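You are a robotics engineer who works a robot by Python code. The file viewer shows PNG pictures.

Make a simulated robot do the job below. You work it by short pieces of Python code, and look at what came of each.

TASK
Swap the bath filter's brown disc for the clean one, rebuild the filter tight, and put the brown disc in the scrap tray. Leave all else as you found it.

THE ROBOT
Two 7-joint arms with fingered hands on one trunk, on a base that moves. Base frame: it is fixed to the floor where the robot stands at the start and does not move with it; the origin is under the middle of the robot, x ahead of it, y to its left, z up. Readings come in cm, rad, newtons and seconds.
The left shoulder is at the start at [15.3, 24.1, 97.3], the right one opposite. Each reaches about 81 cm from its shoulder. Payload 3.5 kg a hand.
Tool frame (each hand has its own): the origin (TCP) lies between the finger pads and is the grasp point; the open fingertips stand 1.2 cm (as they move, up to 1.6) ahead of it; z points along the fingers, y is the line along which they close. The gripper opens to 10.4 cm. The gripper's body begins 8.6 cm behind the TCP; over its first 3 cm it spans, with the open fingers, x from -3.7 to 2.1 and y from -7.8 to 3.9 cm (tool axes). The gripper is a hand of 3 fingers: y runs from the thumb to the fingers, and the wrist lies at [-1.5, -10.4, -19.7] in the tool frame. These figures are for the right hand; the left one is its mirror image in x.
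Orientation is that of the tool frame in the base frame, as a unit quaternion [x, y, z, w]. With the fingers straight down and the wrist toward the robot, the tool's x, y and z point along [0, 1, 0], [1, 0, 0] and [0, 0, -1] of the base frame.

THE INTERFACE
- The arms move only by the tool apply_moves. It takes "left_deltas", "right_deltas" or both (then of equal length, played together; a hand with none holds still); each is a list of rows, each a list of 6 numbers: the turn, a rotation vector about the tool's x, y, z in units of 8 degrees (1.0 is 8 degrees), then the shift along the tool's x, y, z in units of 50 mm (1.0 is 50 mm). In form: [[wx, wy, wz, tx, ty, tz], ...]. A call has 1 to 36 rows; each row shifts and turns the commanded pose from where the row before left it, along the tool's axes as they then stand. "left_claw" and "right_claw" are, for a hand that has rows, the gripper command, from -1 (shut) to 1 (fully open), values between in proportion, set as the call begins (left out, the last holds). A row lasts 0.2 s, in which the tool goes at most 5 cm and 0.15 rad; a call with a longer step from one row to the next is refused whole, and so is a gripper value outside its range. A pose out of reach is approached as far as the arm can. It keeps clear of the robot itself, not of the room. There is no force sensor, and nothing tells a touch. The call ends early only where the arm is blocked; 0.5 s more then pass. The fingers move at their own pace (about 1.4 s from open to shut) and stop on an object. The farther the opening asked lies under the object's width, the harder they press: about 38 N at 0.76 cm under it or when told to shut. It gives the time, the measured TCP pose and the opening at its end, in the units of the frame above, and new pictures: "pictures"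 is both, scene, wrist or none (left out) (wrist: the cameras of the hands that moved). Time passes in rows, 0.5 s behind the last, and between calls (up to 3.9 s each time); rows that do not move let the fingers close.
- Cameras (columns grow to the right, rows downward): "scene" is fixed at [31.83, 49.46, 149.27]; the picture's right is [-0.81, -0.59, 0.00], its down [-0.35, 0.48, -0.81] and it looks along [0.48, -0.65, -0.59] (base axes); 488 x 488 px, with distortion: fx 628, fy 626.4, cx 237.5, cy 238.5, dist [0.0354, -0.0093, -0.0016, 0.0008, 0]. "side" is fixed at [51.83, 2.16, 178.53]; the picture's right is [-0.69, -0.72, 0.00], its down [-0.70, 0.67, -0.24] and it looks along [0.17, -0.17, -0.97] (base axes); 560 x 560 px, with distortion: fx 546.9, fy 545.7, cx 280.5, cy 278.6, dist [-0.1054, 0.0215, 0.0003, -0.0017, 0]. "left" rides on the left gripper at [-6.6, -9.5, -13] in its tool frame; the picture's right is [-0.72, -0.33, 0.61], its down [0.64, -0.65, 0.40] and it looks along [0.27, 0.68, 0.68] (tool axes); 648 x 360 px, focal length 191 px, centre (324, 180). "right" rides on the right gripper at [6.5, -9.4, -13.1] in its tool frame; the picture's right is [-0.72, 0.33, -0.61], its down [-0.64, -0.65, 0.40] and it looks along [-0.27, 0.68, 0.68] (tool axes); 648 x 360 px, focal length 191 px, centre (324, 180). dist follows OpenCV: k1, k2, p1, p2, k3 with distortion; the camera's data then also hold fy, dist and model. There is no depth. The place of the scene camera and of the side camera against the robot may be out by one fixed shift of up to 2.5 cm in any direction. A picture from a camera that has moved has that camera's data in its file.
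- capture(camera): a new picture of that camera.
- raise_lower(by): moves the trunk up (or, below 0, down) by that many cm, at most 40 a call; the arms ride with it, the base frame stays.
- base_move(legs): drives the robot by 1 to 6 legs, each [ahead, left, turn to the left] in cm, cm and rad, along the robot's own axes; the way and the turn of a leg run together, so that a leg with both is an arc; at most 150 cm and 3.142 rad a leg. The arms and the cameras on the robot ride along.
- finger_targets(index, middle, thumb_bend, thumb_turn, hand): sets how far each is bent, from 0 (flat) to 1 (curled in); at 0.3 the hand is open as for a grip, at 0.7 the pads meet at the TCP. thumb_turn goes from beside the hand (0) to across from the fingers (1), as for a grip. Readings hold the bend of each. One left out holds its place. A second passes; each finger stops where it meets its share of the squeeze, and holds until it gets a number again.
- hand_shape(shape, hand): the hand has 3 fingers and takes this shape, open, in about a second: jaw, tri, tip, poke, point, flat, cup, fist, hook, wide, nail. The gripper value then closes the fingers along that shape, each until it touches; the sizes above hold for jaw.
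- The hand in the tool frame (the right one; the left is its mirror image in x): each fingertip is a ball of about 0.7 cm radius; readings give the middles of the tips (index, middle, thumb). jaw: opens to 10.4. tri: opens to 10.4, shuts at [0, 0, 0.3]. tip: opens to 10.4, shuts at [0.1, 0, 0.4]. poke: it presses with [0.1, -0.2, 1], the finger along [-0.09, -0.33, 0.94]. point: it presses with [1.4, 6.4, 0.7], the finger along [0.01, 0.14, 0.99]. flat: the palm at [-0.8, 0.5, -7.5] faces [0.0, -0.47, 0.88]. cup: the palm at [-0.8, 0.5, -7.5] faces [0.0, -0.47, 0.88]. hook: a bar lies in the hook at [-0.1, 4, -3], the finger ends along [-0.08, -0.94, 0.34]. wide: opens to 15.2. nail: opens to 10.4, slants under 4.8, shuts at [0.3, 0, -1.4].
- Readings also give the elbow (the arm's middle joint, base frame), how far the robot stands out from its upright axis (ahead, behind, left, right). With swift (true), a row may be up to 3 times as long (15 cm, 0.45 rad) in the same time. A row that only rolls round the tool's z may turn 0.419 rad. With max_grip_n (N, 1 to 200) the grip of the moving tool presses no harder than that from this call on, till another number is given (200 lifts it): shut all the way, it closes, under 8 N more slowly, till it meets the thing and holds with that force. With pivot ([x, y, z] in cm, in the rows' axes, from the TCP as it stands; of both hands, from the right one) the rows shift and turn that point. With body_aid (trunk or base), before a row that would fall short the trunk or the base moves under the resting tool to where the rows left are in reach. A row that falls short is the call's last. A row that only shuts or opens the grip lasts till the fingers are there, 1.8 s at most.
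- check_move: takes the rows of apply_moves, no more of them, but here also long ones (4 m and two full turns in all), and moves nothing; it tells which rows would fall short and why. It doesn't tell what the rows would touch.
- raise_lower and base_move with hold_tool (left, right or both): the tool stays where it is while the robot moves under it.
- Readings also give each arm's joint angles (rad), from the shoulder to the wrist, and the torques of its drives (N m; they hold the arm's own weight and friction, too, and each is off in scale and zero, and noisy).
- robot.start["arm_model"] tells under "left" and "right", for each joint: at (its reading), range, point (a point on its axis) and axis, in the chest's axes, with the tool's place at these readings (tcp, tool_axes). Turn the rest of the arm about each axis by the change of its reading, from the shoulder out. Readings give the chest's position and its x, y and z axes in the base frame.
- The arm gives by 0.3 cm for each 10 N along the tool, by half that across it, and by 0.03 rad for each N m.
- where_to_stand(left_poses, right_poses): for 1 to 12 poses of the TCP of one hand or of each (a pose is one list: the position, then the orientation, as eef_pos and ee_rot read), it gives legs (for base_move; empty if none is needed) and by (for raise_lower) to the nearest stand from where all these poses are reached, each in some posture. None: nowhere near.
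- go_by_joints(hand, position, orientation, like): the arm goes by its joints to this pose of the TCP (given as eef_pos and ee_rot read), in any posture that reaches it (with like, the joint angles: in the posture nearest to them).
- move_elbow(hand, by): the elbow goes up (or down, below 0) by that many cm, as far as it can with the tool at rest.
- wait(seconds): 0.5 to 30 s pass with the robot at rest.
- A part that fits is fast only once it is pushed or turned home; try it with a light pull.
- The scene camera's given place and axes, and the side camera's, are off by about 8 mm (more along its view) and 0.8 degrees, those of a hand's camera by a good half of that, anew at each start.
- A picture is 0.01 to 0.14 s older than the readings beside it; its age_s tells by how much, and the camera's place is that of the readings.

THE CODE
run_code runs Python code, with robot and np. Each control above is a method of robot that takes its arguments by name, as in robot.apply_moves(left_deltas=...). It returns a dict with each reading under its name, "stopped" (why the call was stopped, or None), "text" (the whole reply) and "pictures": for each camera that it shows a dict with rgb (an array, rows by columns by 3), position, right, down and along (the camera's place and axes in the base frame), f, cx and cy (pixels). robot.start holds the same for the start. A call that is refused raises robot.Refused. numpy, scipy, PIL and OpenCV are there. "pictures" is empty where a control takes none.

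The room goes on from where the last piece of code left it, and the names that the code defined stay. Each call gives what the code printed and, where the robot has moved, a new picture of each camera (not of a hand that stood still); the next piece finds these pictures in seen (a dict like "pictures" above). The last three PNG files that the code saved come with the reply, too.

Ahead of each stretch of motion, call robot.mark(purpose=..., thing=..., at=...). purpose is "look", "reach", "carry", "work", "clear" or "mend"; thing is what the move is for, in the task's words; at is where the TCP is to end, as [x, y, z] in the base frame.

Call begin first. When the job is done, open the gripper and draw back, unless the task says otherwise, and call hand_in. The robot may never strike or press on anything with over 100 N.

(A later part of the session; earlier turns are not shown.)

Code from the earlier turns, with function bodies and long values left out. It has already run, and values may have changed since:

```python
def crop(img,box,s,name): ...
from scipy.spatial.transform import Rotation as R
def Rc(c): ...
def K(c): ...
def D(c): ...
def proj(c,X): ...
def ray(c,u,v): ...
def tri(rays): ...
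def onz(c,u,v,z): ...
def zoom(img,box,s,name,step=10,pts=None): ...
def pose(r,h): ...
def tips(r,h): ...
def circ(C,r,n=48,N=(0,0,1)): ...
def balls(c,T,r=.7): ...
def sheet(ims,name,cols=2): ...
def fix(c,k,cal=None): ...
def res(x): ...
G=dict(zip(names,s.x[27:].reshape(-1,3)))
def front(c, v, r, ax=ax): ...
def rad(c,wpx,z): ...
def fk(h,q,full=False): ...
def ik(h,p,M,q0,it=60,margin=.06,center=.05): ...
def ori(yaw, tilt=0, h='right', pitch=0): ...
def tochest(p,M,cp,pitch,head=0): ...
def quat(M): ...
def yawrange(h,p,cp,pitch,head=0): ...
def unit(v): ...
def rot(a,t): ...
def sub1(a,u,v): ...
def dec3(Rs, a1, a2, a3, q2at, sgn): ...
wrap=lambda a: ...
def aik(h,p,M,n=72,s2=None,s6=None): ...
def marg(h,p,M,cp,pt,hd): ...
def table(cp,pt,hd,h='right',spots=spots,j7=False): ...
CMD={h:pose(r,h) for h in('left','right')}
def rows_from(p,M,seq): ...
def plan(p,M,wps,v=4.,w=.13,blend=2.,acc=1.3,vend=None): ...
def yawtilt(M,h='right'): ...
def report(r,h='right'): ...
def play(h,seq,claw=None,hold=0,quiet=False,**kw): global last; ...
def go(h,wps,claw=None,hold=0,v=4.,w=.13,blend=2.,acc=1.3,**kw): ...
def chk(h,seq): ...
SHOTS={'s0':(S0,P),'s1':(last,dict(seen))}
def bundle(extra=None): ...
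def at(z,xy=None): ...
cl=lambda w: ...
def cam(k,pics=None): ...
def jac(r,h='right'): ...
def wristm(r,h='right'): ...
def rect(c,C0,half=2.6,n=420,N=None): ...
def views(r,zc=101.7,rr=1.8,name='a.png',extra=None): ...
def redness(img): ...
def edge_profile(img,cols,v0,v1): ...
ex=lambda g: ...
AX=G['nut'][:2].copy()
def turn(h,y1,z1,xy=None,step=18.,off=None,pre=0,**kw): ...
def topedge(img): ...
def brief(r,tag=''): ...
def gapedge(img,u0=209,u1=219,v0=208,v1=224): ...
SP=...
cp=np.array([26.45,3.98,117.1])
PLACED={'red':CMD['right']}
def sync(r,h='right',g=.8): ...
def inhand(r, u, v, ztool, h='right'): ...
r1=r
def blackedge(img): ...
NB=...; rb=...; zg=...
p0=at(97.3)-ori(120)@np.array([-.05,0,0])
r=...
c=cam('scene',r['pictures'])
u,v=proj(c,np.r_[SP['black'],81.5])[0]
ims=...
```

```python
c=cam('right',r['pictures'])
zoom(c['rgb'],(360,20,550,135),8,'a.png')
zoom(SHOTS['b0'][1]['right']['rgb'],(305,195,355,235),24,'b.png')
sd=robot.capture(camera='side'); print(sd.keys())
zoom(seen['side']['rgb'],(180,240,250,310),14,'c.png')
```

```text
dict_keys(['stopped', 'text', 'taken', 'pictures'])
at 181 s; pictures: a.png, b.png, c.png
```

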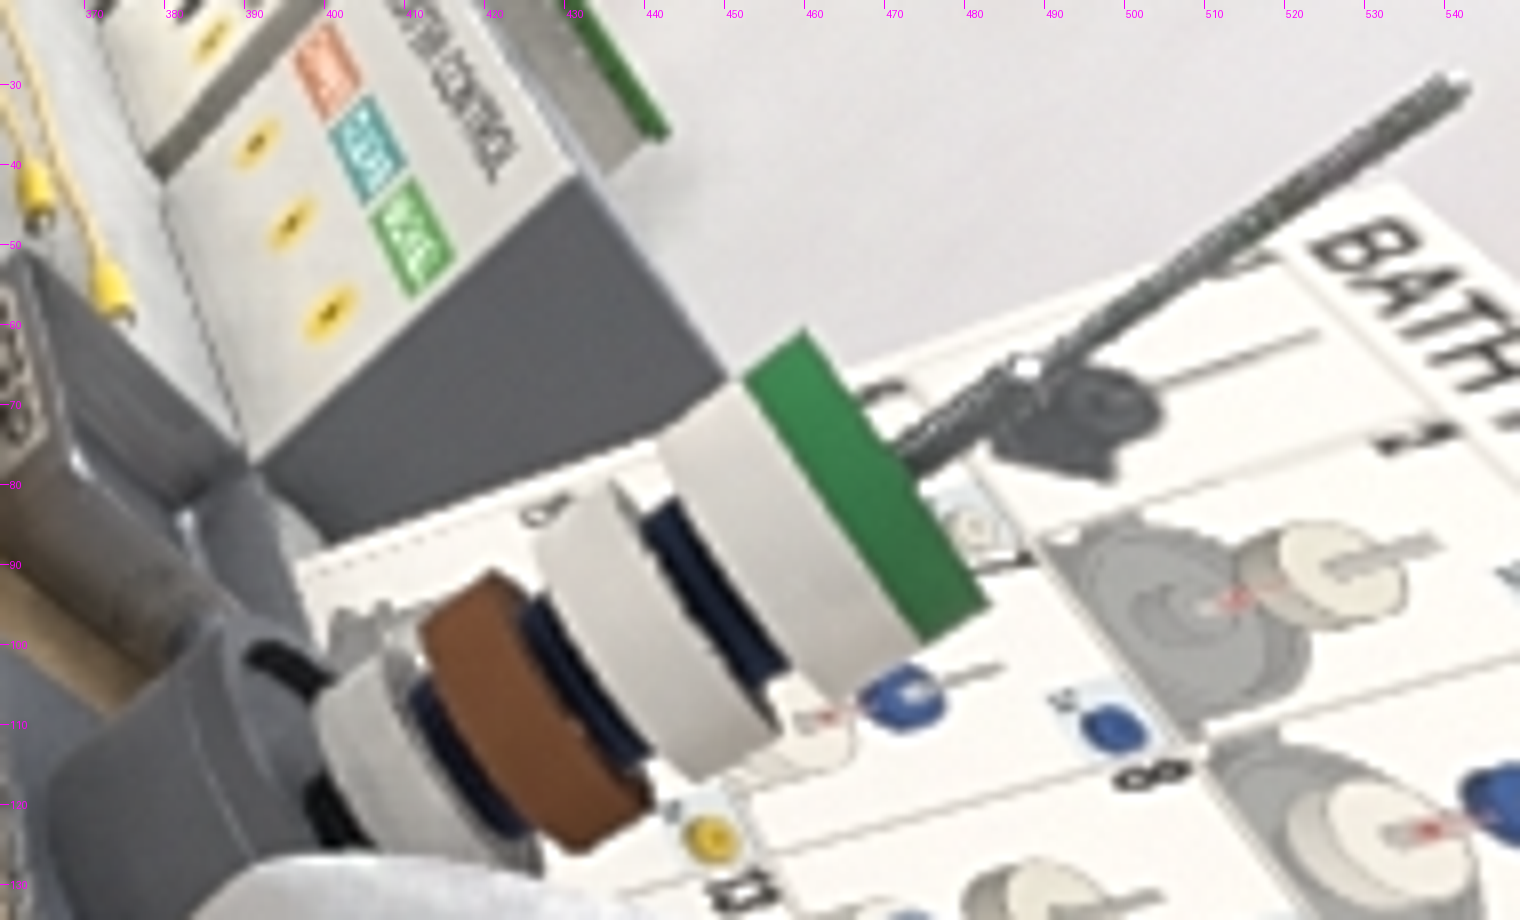

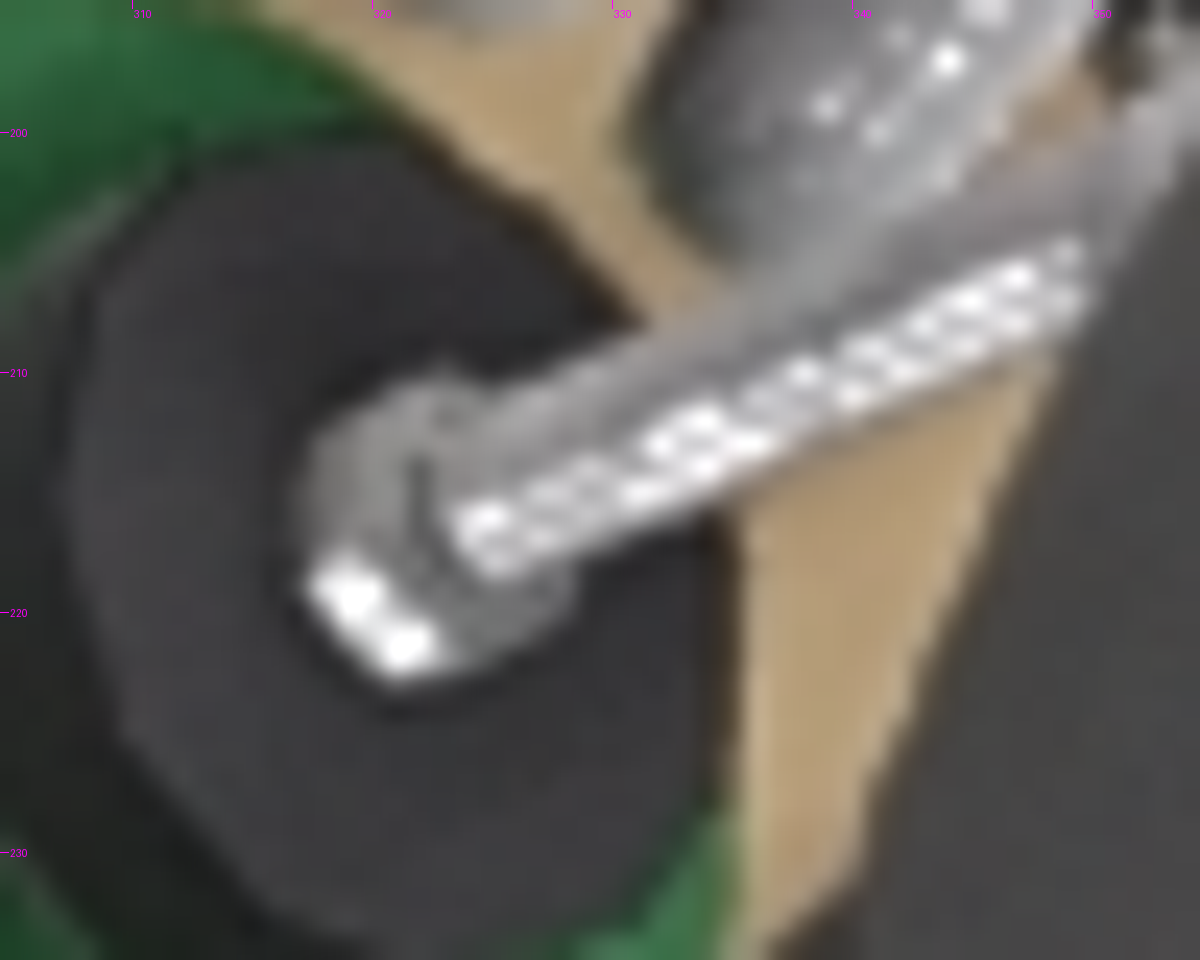

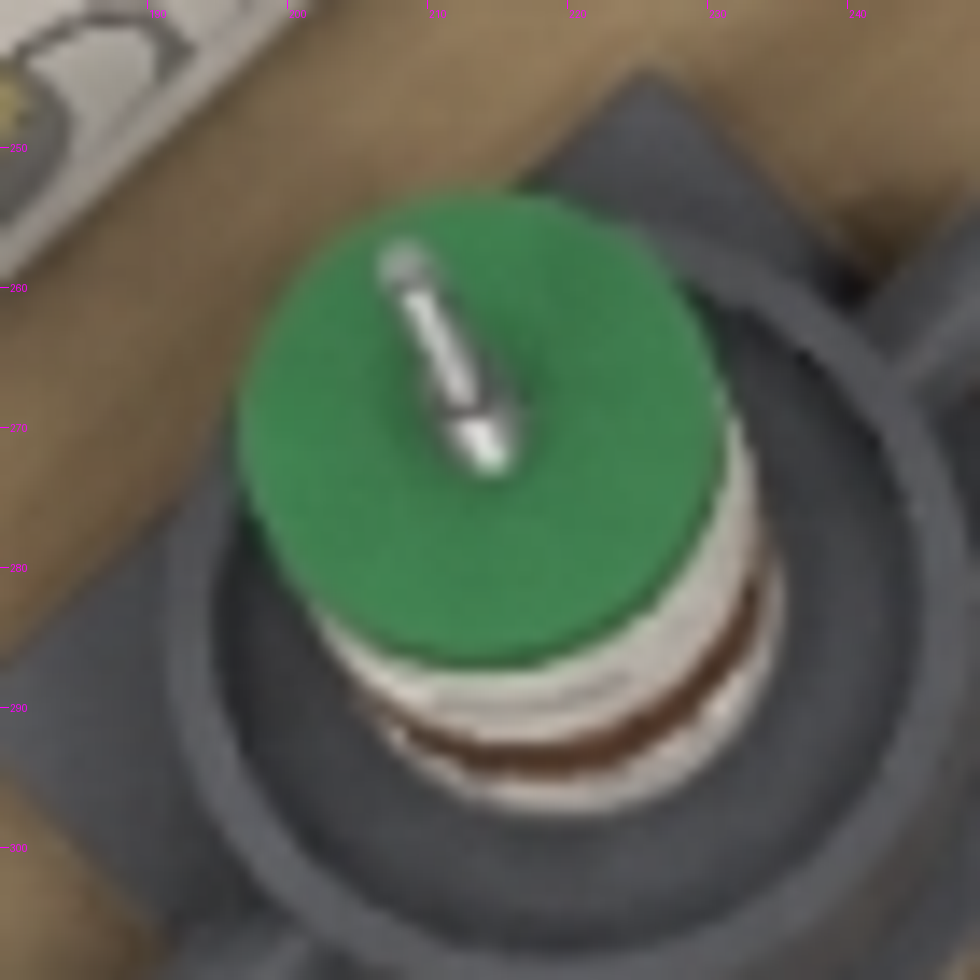

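```python
c=cam('scene',r['pictures'])
for n,v,rr in [('green top',276.7,2.8),('green bot',282.2,2.8),('d4 bot',290.4,2.8),('d3 top',294.2,2.8),('d3 bot',301.6,2.8),('br top',305.0,2.8),('br bot',312.7,2.8),('d1 top',316.3,2.8),('d1 bot',323.8,2.8),('rim top',337.2,4.75)]:
    print(n,round(front(c,v,rr,AX),2),end='; ')
print()
ch=cam('right',r['pictures'])
def sidez(ch,u,v):
    o,d=ray(ch,u,v); t=((AX-o[:2])@d[:2])/(d[:2]@d[:2]); X=o+d*t; return X[2].round(2),np.cross(d[:2]/np.linalg.norm(d[:2]),X[:2]-AX).round(2)
for n,(X,Y) in dict(tip=(1462,85),shoulder=(1022,374),gtopL=(803,328),gtopR=(990,603),gbotL=(745,375),gbotR=(925,644),d3topL=(610,480),d3topR=(782,735),d3botL=(533,535),d3botR=(698,780),brtopL=(493,568),brtopR=(655,803),brbotL=(418,630),brbotR=(578,855),spL=(680,497),spR=(790,665)).items():
    print(n,sidez(ch,360+X/8-.5,20+Y/8-.5),end='; ')
print()
TILT=23
def lean(yaw): 
    M=ori(yaw,TILT); h=np.array([-np.sin(np.radians(yaw)),np.cos(np.radians(yaw)),0]); return R.from_rotvec(-h*np.radians(2)).as_matrix()@M
ML=lean(40); hh=np.array([-np.sin(np.radians(40)),np.cos(np.radians(40)),0]); yy=np.array([hh[1],-hh[0],0])
T=np.array([[.6,3.2,.4],[-1.1,3.2,.4],[0,-3.3,.3]])@ML.T; print('h,y,z of tips',np.c_[T@hh,T@yy,T[:,2]].round(2))
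SP['pile']=np.array([64,-2.5]); SP['brown']=np.array([54.8,-12.5]); SP['clean']=G['disc'][:2].copy()
for n in('pile','brown','clean'): print(n,[round(float(marg('right',np.r_[SP[n],81.4],lean(y),cp,9,0)),2) for y in(20,40,60,80)],[round(float(marg('right',np.r_[SP[n],81.4],ori(y),cp,9,0)),2) for y in(20,40,60,80)])
```

```text
green top 94.86; green bot 93.86; d4 bot 92.34; d3 top 91.62; d3 bot 90.22; br top 89.56; br bot 88.06; d1 top 87.34; d1 bot 85.82; rim top 85.04; 
tip (np.float64(101.33), np.float64(-0.01)); shoulder (np.float64(96.43), np.float64(0.14)); gtopL (np.float64(94.67), np.float64(2.78)); gtopR (np.float64(94.66), np.float64(-2.64)); gbotL (np.float64(93.76), np.float64(2.75)); gbotR (np.float64(93.73), np.float64(-2.66)); d3topL (np.float64(91.52), np.float64(2.73)); d3topR (np.float64(91.5), np.float64(-2.71)); d3botL (np.float64(90.16), np.float64(2.79)); d3botR (np.float64(90.13), np.float64(-2.62)); brtopL (np.float64(89.37), np.float64(2.76)); brtopR (np.float64(89.39), np.float64(-2.56)); brbotL (np.float64(87.81), np.float64(2.69)); brbotR (np.float64(87.9), np.float64(-2.64)); spL (np.float64(92.17), np.float64(1.76)); spR (np.float64(92.12), np.float64(-1.74)); 
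h,y,z of tips [[ 0.71  3.2  -0.02]
 [-0.86  3.23 -0.69]
 [ 0.12 -3.29 -0.39]]
pile [0.42, 0.58, 0.79, 0.94] [0.38, 0.42, 0.51, 0.65]
brown [0.13, 0.28, 0.44, 0.61] [-0.01, 0.05, 0.15, 0.27]
clean [0.37, 0.55, 0.75, 0.81] [0.22, 0.3, 0.42, 0.56]
at 181 s; pictures: none, as the robot has not moved
```

```python
PLACED['black']=CMD['right']
robot.mark(purpose='clear',thing='black nut',at=[61.5,-23,88])
r=play('right',[],claw=cl(4.8),hold=1,pictures='both',quiet=True); SHOTS['black_down']=(r,dict(r['pictures'])); report(r); sync(r,g=.6)
pD=at(91.4)+.05*yy
robot.mark(purpose='reach',thing='white disc above the brown disc, with the parts on it',at=list(pD))
seq=plan(*CMD['right'],[(np.r_[SP['black'],92],ori(65)),((71,-10,106),ML),(np.r_[pD[:2],105.5],ML,3),(np.r_[pD[:2],94.3],ML,2.2)],blend=2.5)
chk('right',seq)
r=play('right',seq,claw=cl(7.4),pictures='both'); r['pictures'].update(robot.capture(camera='side')['pictures'])
zoom(r['pictures']['scene']['rgb'],(160,150,300,330),6,'a.png')
zoom(r['pictures']['side']['rgb'],(175,215,275,315),10,'b.png')
zoom(r['pictures']['right']['rgb'],(230,140,400,300),6,'c.png')
```

```text
t 181.9 stop None pos [ 61.3  -23.23  81.34] ytp (np.float64(65.18), np.float64(0.07), np.float64(0.34)) err [-0.2  -0.23 -0.11] [ 0.34 -0.07  0.18] w 4.66
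  tips [[0.68, 3.05, 0.39], [-1.08, 3.1, 0.38], [-0.02, -3.23, 0.31]] bend [0.51, 0.52, 0.53, 1.0]
  q [1.491, 1.319, -1.847, 2.011, 1.702, -0.569, -0.661] tq [7.46, 1.69, 5.15, 1.95, 0.23, 0.38, 0.09] el [38.26, -48.64, 113.38] chest [26.47, 3.99, 116.84]
18 every row is in reach
right fingertips at the last pose, as now bent (base frame): [[78.1, -2.0, 94.4], [79.2, -3.3, 93.7], [73.7, -6.6, 94.0]]
t 186.0 stop None pos [76.35 -4.63 94.27] ytp (np.float64(40.01), np.float64(23.21), np.float64(2.32)) err [ 0.02 -0.01 -0.03] [ 0.38 -0.1   0.01] w 7.36
  tips [[0.59, 4.4, 0.42], [-1.07, 4.53, 0.39], [-0.01, -4.49, 0.32]] bend [0.41, 0.42, 0.42, 0.99]
  q [1.669, 0.71, -1.648, 1.552, 1.862, -0.724, 0.11] tq [13.29, 0.37, 6.26, 1.12, 0.15, 0.63, 0.11] el [53.65, -37.58, 114.87] chest [26.46, 3.97, 116.91]
at 186 s; pictures: scene, right, side, a.png, b.png, c.png
```

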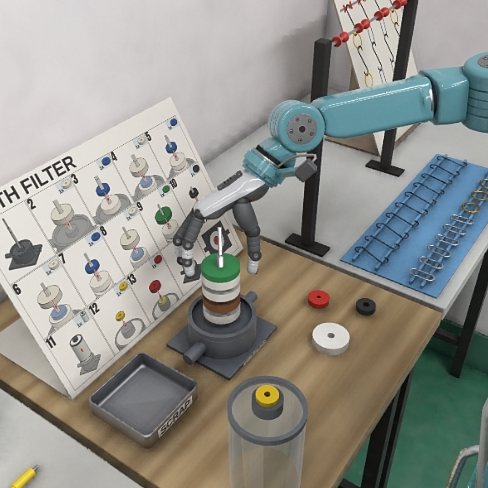

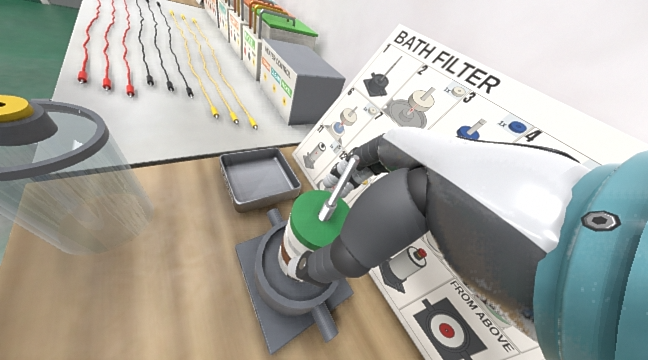

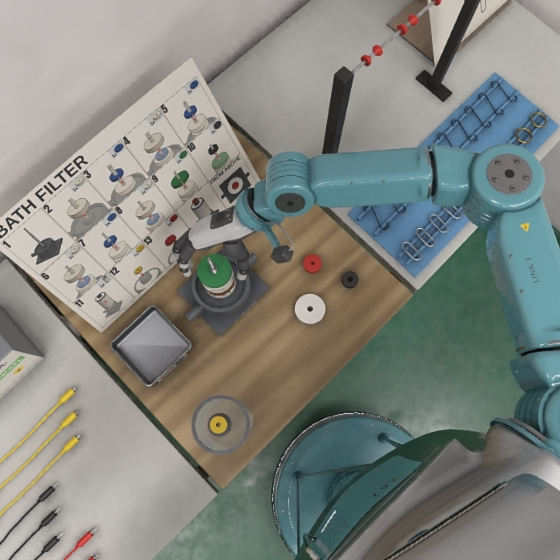

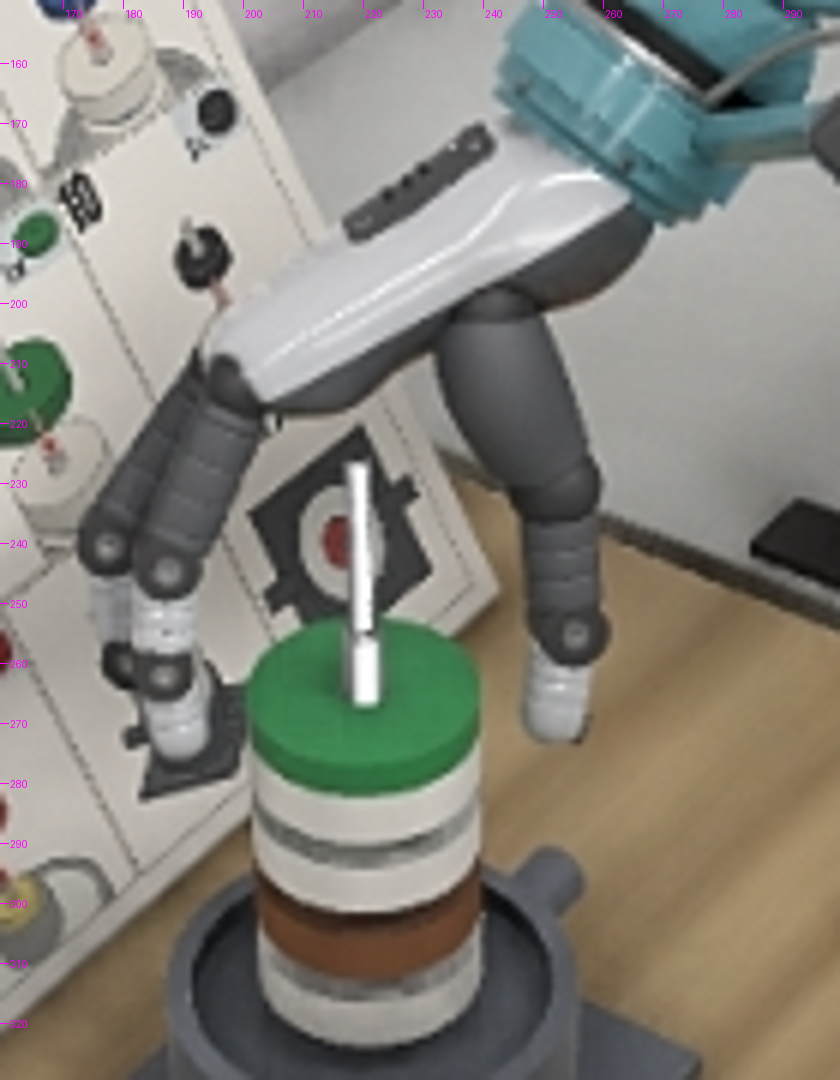

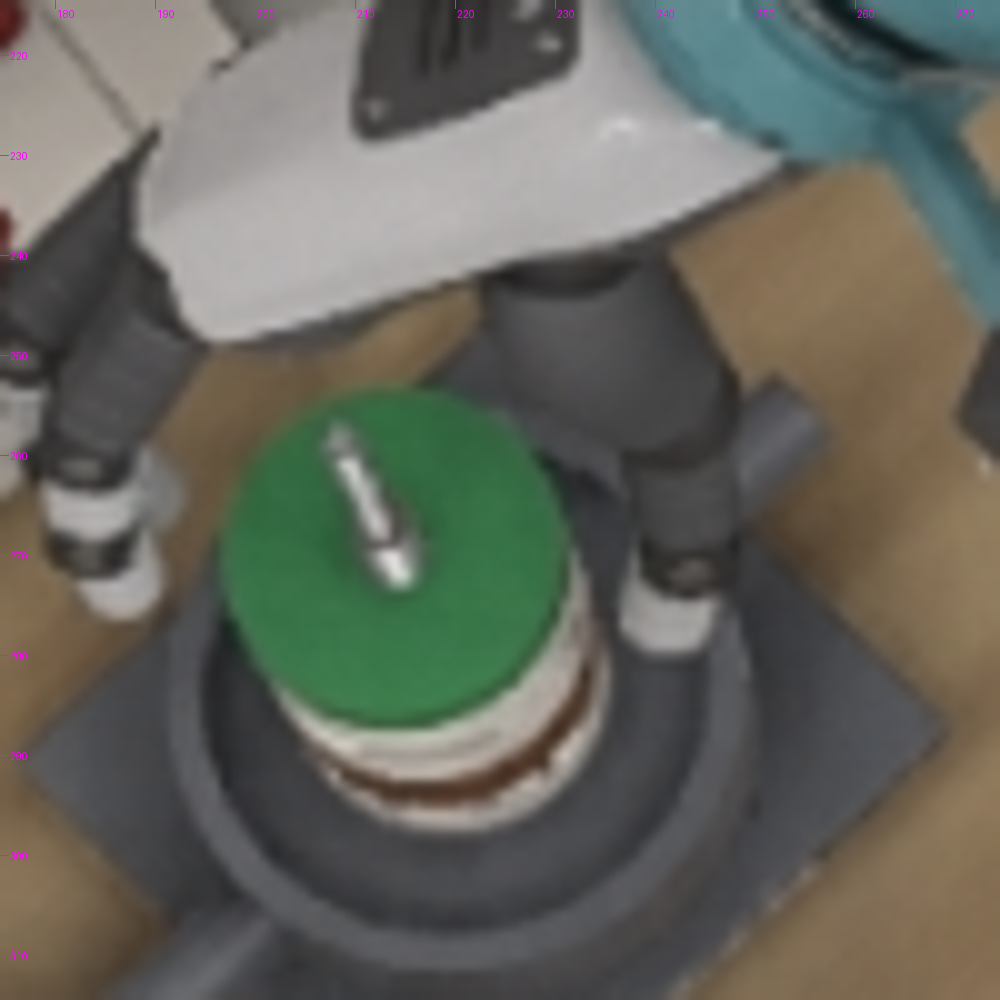

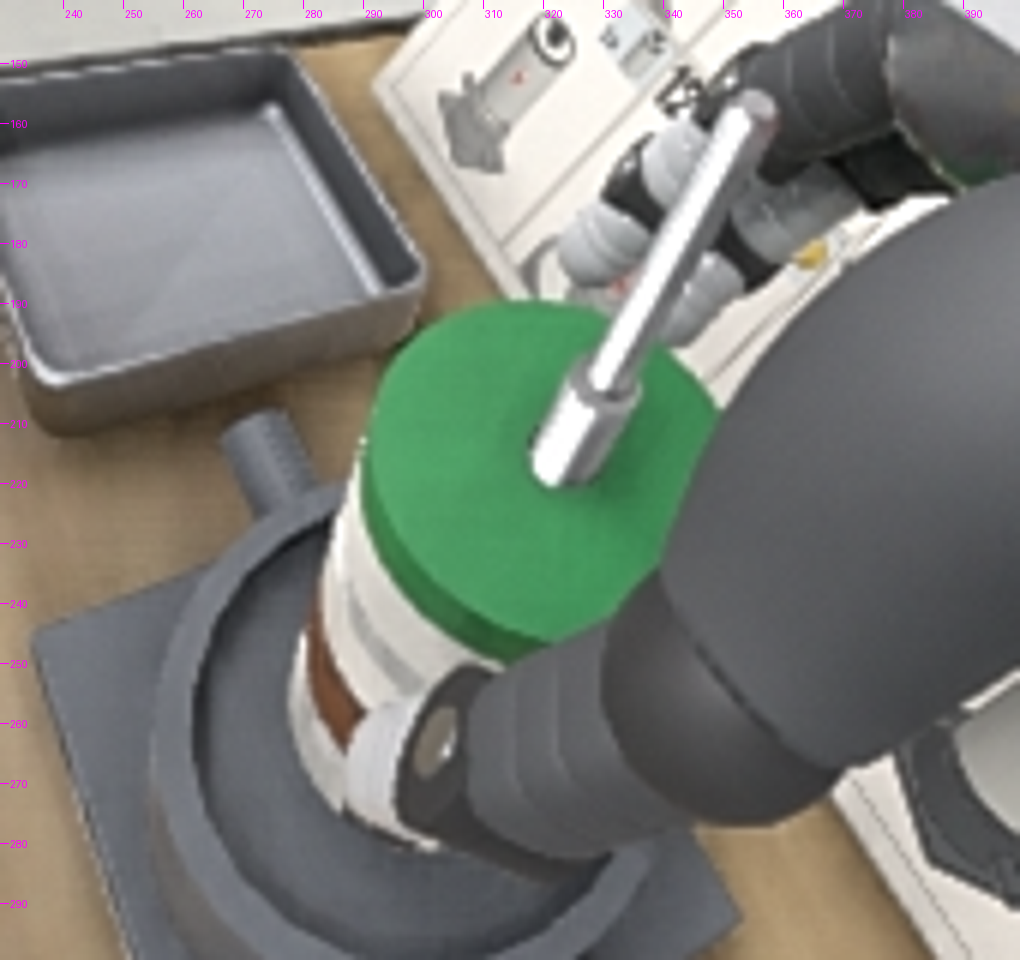

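```python
SHOTS['p0']=(r,dict(r['pictures']))
r=go('right',[(pD,ML)],v=1.,claw=cl(6.4),pictures='both'); SHOTS['p1']=(r,dict(r['pictures']))
def views2(r,zs,rr=2.75,xy=None,name='a.png',tipsy=True,hw=(60,45)):
    pics=r['pictures']; ims=[]
    for k,w_ in zip(['right','scene'],hw):
        c=cam(k,pics); u,v=proj(c,at(np.mean(zs),xy))[0]; pts=[proj(c,circ(at(z,xy),rr,48)) for z in zs]+[proj(c,[at(z,xy) for z in zs])]
        if tipsy: pts.append(balls(c,tips(r,'right'),.68))
        ims.append(zoom(c['rgb'],(int(u-w_),int(v-w_),int(u+w_),int(v+w_)),420/w_,None,pts=np.vstack(pts)))
    sheet(ims,name)
views2(r,[90.15,91.55,94.72]); print(tips(r,'right').round(2))
```

```text
t 187.1 stop None pos [76.18 -4.69 91.39] ytp (np.float64(40.01), np.float64(23.21), np.float64(2.32)) err [-0.15 -0.07 -0.01] [ 0.38 -0.1   0.01] w 6.44
  tips [[0.59, 3.89, 0.43], [-1.09, 3.9, 0.39], [0.0, -4.04, 0.22]] bend [0.45, 0.46, 0.45, 0.99]
  q [1.607, 0.702, -1.651, 1.531, 1.841, -0.686, 0.079] tq [13.33, -0.21, 6.23, 1.02, 0.14, 0.63, 0.06] el [53.36, -37.47, 113.55] chest [26.46, 3.97, 116.9]
[[78.7  -1.64 91.39]
 [79.73 -2.81 90.76]
 [73.04 -7.21 91.02]]
at 187 s; pictures: scene, right, side, a.png
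```

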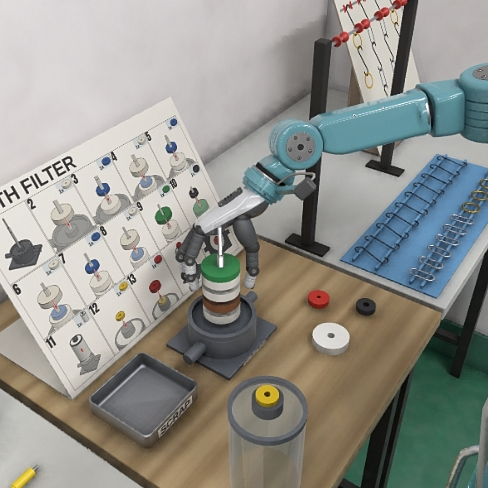

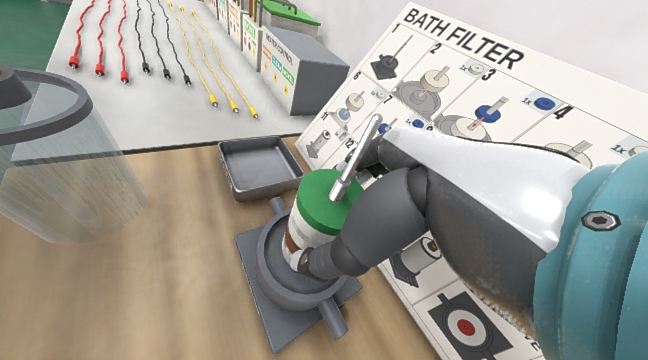

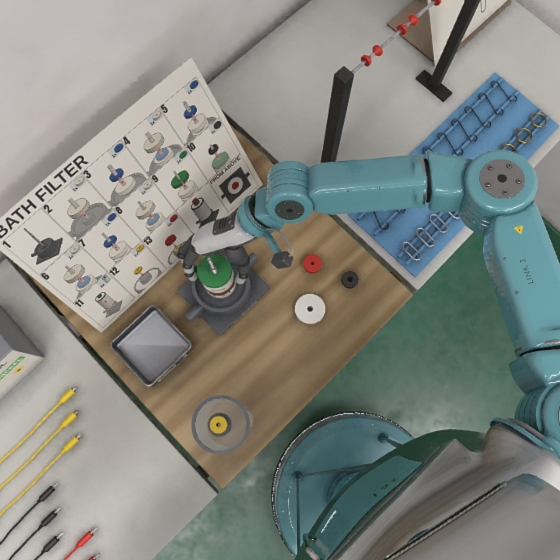

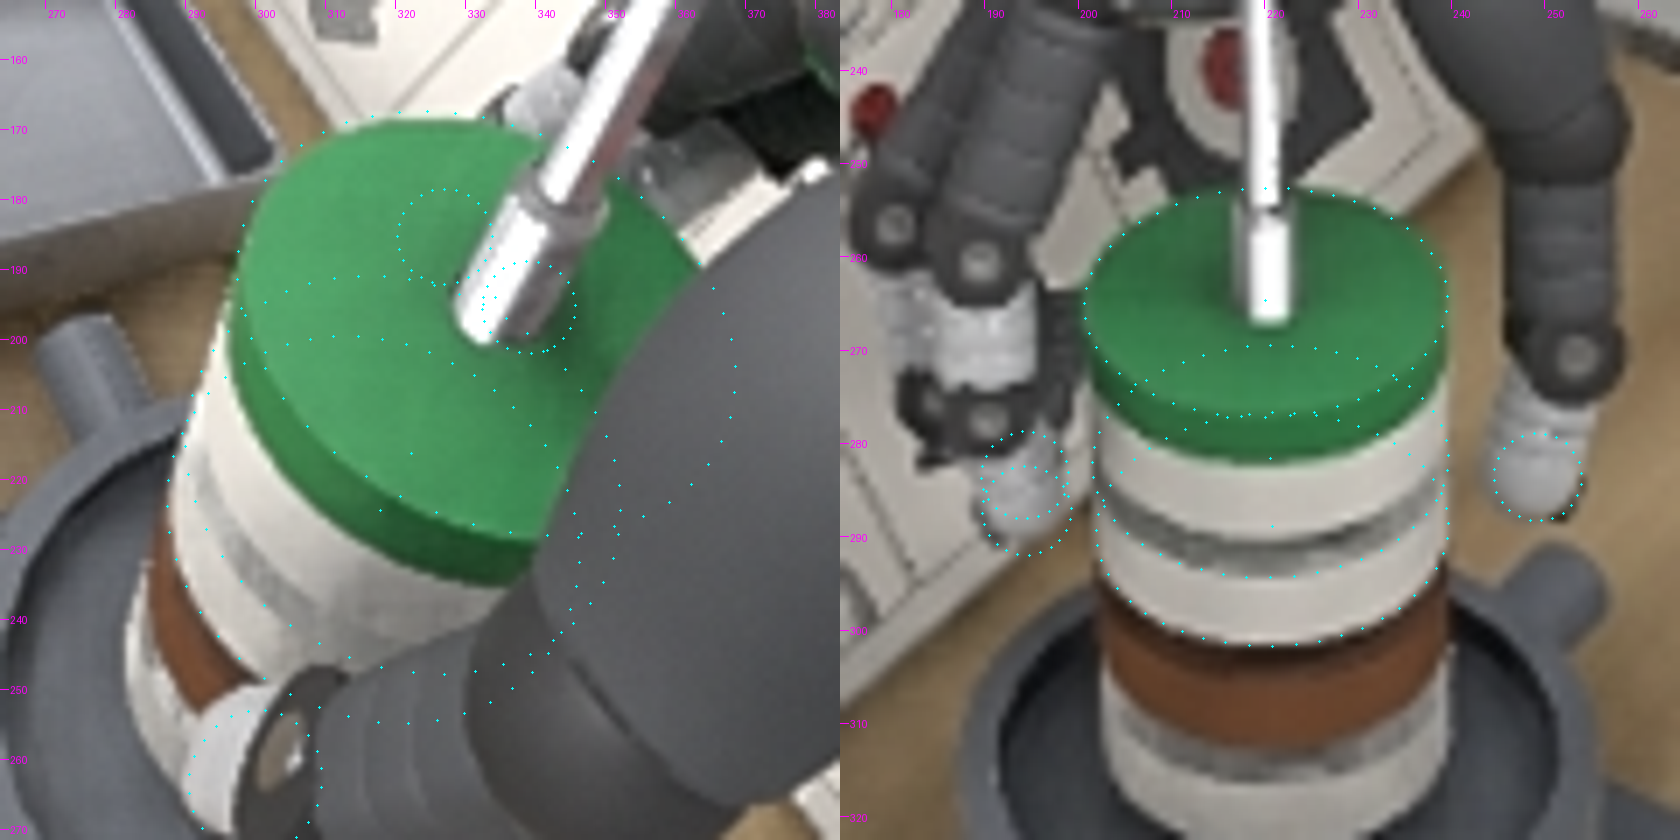

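```python
robot.mark(purpose='carry',thing='upper pack (two white discs, spacer, green plate) to the bench',at=[64,-2.5,81.3])
r=play('right',[],claw=-1,hold=1,max_grip_n=10,pictures='both'); SHOTS['p2']=(r,dict(r['pictures'])); print(wristm(SHOTS['p1'][0]).round(2),wristm(r).round(2))
views2(r,[90.15,91.55,94.72],name='a.png')
r=go('right',[(pD+[0,0,3],ML)],v=.7,pictures='both'); SHOTS['p3']=(r,dict(r['pictures'])); print(wristm(r).round(2))
views2(r,[93.15,94.55,97.72],name='b.png')
```

```text
t 188.5 stop None pos [76.18 -4.71 91.4 ] ytp (np.float64(40.04), np.float64(23.27), np.float64(2.17)) err [-0.15 -0.09  0.  ] [0.33 0.05 0.05] w 4.64
  tips [[0.61, 3.05, 0.45], [-1.12, 3.03, 0.37], [-0.02, -3.22, 0.29]] bend [0.52, 0.52, 0.52, 1.0]
  q [1.609, 0.702, -1.651, 1.531, 1.841, -0.686, 0.079] tq [13.16, 0.48, 6.19, 1.36, 0.25, 0.46, 0.07] el [53.36, -37.47, 113.55] chest [26.46, 3.97, 116.91]
[-0.62  0.19 -0.07] [-0.43  0.32 -0.15]
t 189.8 stop None pos [76.29 -4.58 94.48] ytp (np.float64(40.04), np.float64(23.27), np.float64(2.17)) err [-0.04  0.04  0.08] [0.33 0.05 0.05] w 4.58
  tips [[0.61, 3.05, 0.45], [-1.19, 2.99, 0.43], [-0.02, -3.22, 0.29]] bend [0.53, 0.53, 0.53, 1.0]
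  q [1.672, 0.709, -1.656, 1.548, 1.869, -0.721, 0.103] tq [13.86, 0.47, 6.77, 1.15, 0.29, 0.51, 0.1] el [53.12, -37.37, 115.31] chest [26.4, 3.98, 117.0]
[-0.47  0.36 -0.15]
at 190 s; pictures: scene, right, side, a.png, b.png
```

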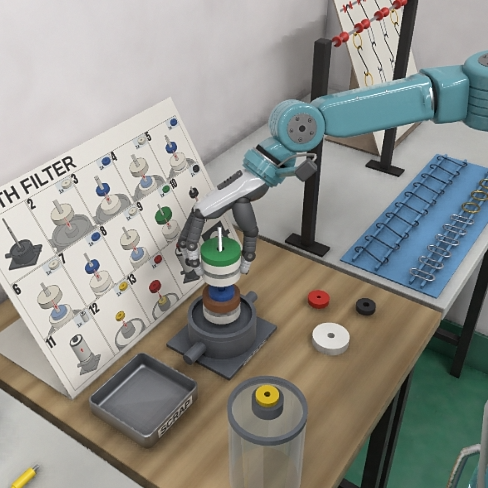

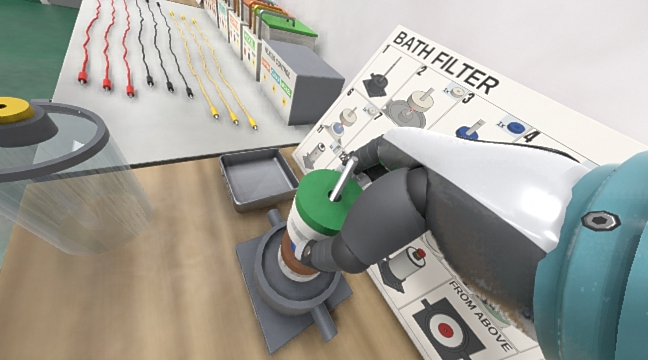

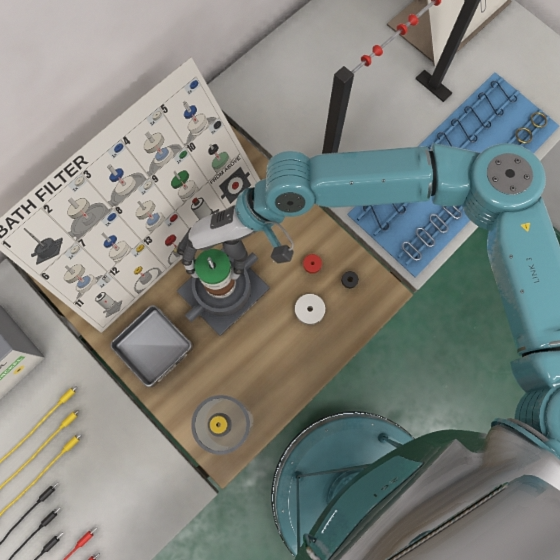

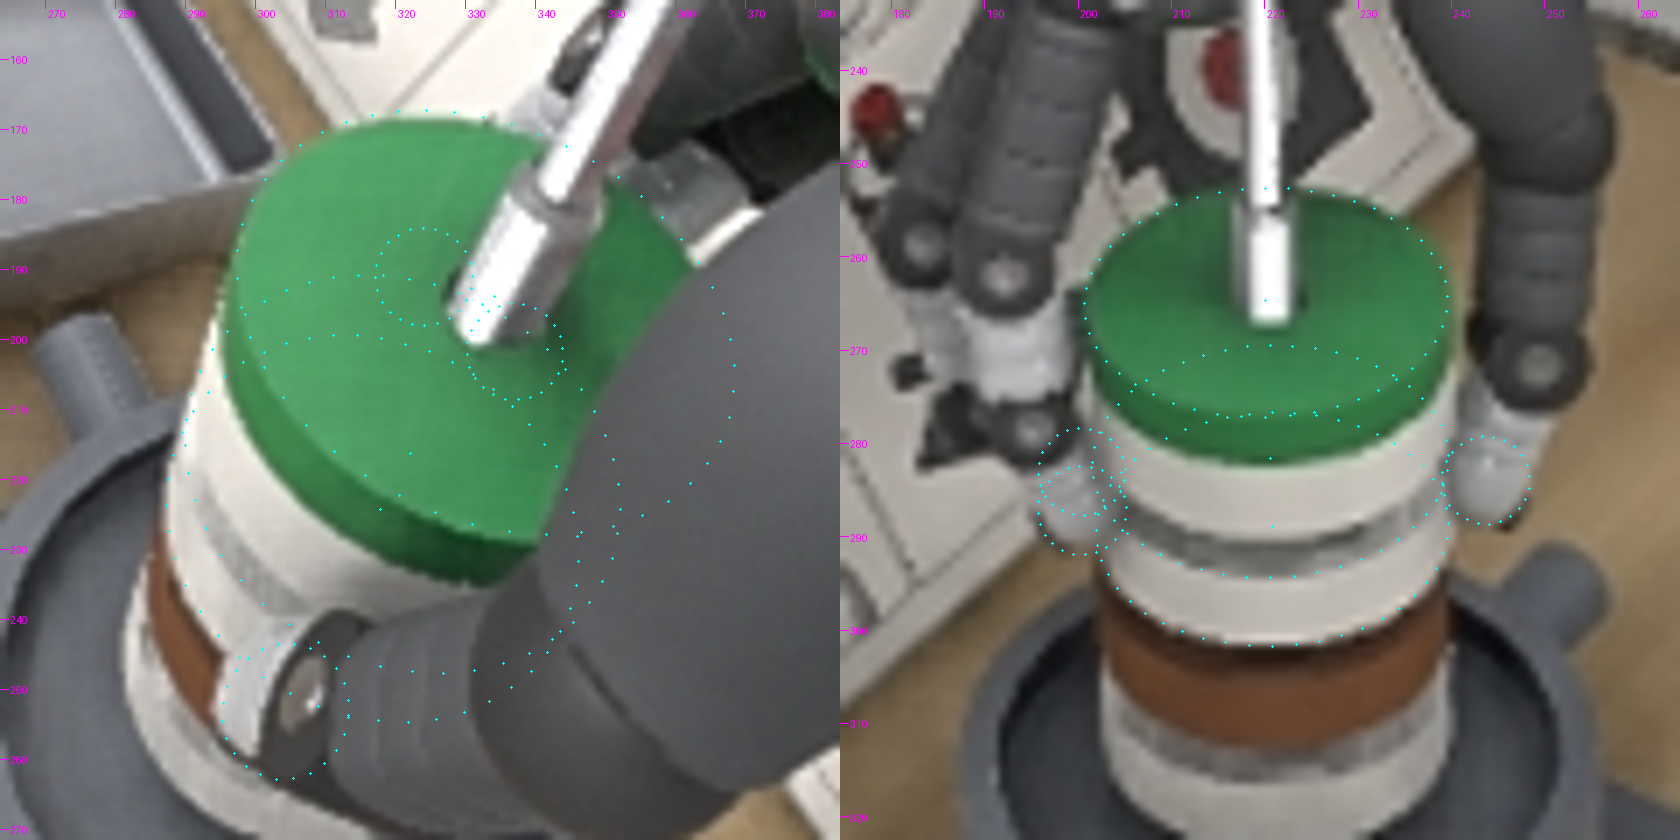

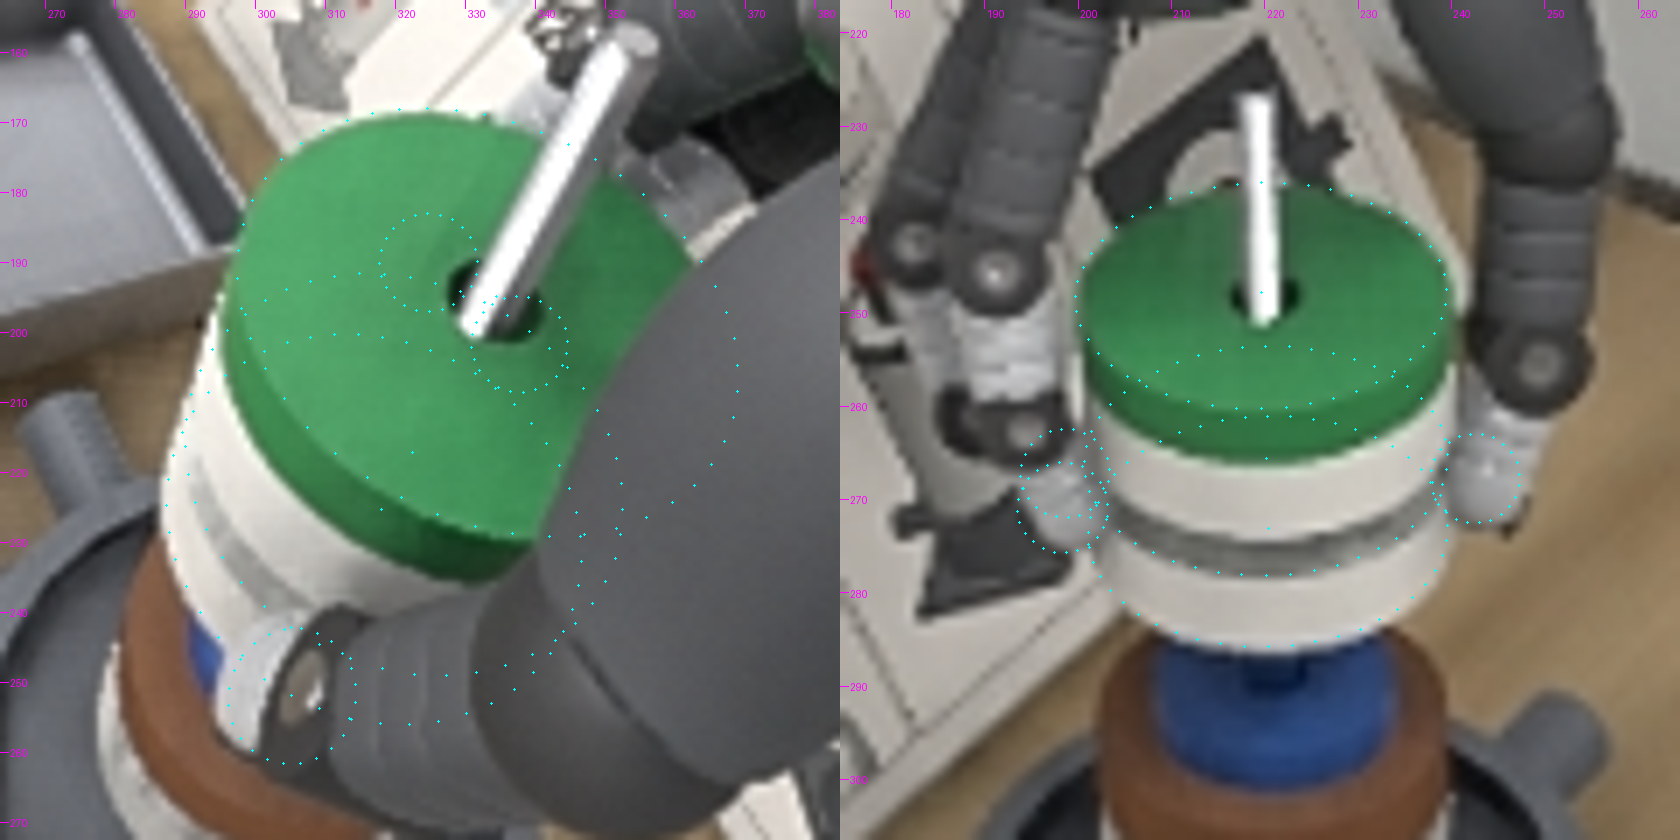

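```python
SP['pile']=np.array([63.,-2.5])
seq=plan(*CMD['right'],[(np.r_[pD[:2],102.2],ML,1.),(np.r_[pD[:2],105.3],ML,1.6),(np.r_[SP['pile'],104.6],ML,2.8),(np.r_[SP['pile'],84],ML,2.8),(np.r_[SP['pile'],81.3],ML,.7)],blend=3,acc=.7)
for p_,M_ in seq: print(p_.round(1),end='; ')
r=play('right',seq,pictures='both'); SHOTS['p4']=(r,dict(r['pictures'])); print(wristm(r).round(2))
views2(r,[80.05,81.45,84.62],xy=SP['pile']-.05*yy[:2],name='a.png')
```

```text
[76.3 -4.6 95. ]; [76.3 -4.6 96. ]; [76.3 -4.6 97. ]; [76.3 -4.6 97.9]; [76.3 -4.6 98.9]; [76.3 -4.6 99.9]; [ 76.3  -4.6 100.8]; [ 76.3  -4.6 101.8]; [ 76.3  -4.6 102.9]; [ 76.3  -4.6 104.3]; [ 75.5  -4.5 105.1]; [ 73.5  -4.2 105.2]; [ 70.9  -3.8 105. ]; [ 68.2  -3.3 104.9]; [ 65.6  -2.9 104.7]; [ 63.7  -2.6 103.8]; [ 63.   -2.5 101.8]; [63.  -2.5 99. ]; [63.  -2.5 96.3]; [63.  -2.5 93.6]; [63.  -2.5 90.9]; [63.  -2.5 88.3]; [63.  -2.5 86.1]; [63.  -2.5 84.6]; [63.  -2.5 83.8]; [63.  -2.5 83.1]; [63.  -2.5 82.4]; [63.  -2.5 81.8]; [63.  -2.5 81.3]; t 195.9 stop None pos [62.88 -2.5  81.57] ytp (np.float64(40.13), np.float64(23.24), np.float64(2.45)) err [-0.12  0.    0.27] [ 0.49 -0.18  0.14] w 4.59
  tips [[0.72, 2.91, 0.36], [-1.18, 2.87, 0.37], [-0.02, -3.22, 0.29]] bend [0.53, 0.53, 0.53, 1.0]
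  q [1.443, 0.817, -1.864, 1.972, 1.002, -0.426, 0.819] tq [9.26, 0.71, 4.84, 2.0, -0.1, 0.41, 0.03] el [49.73, -40.22, 109.68] chest [26.33, 3.91, 117.12]
[-0.51  0.09 -0.03]
at 196 s; pictures: scene, right, side, a.png
```

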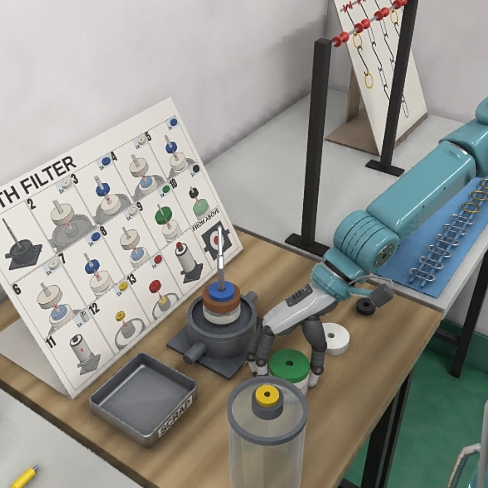

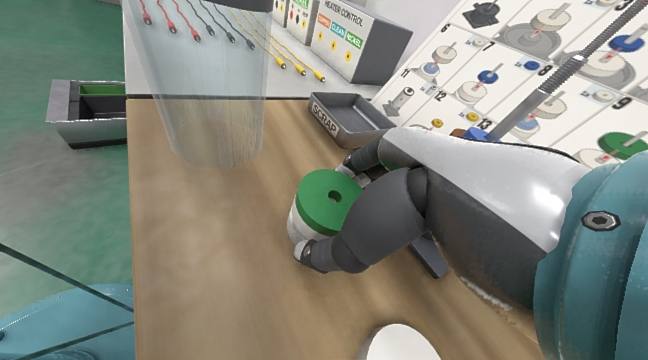

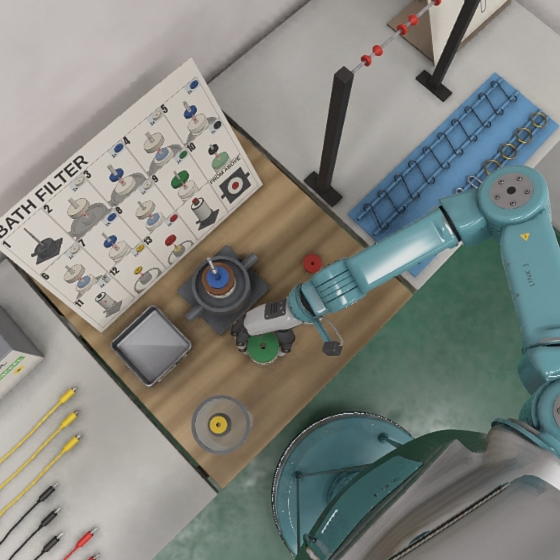

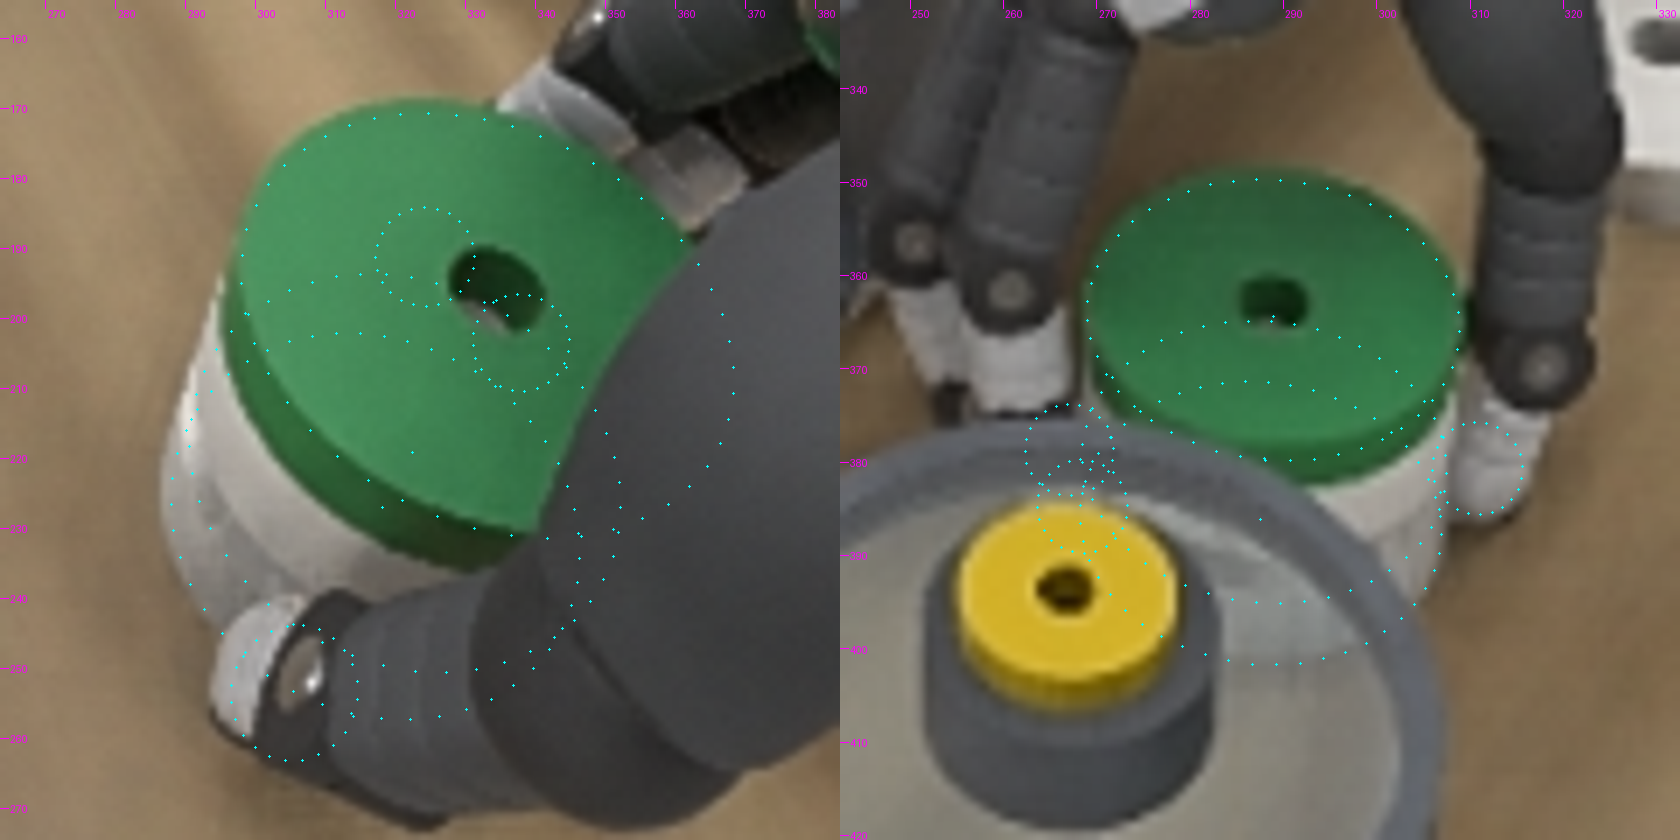

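```python
PLACED['pile']=CMD['right']
robot.mark(purpose='clear',thing='upper pack',at=[63,-2.5,90])
r=play('right',[],claw=cl(7.2),hold=1,pictures='both'); SHOTS['p5']=(r,dict(r['pictures']))
views2(r,[80.1,81.5,84.67],xy=SP['pile']-.05*yy[:2],name='a.png',tipsy=False)
c=cam('right',r['pictures'])
pts=[]
for z,rr in [(94,.5),(95,.5),(96,.5),(96.45,.5),(97,.3),(98,.3),(99,.3)]:
    d=unit(np.r_[AX-c['position'][:2],0]); n=np.array([-d[1],d[0],0]); pts+=[at(z)+rr*n,at(z)-rr*n]
zoom(c['rgb'],(500,20,630,130),11,'b.png',pts=proj(c,pts))
```

```text
t 197.6 stop None pos [62.91 -2.46 81.39] ytp (np.float64(40.03), np.float64(23.16), np.float64(2.22)) err [-0.09  0.04  0.09] [ 0.28 -0.05  0.03] w 7.59
  tips [[0.67, 4.27, 0.43], [-1.13, 4.84, 0.26], [0.04, -4.45, 0.22]] bend [0.42, 0.38, 0.41, 0.99]
  q [1.442, 0.817, -1.864, 1.972, 0.998, -0.428, 0.82] tq [10.26, 0.53, 4.7, 2.28, 0.06, 0.43, 0.02] el [49.82, -40.53, 109.56] chest [26.34, 3.92, 117.11]
at 198 s; pictures: scene, right, side, a.png, b.png
```

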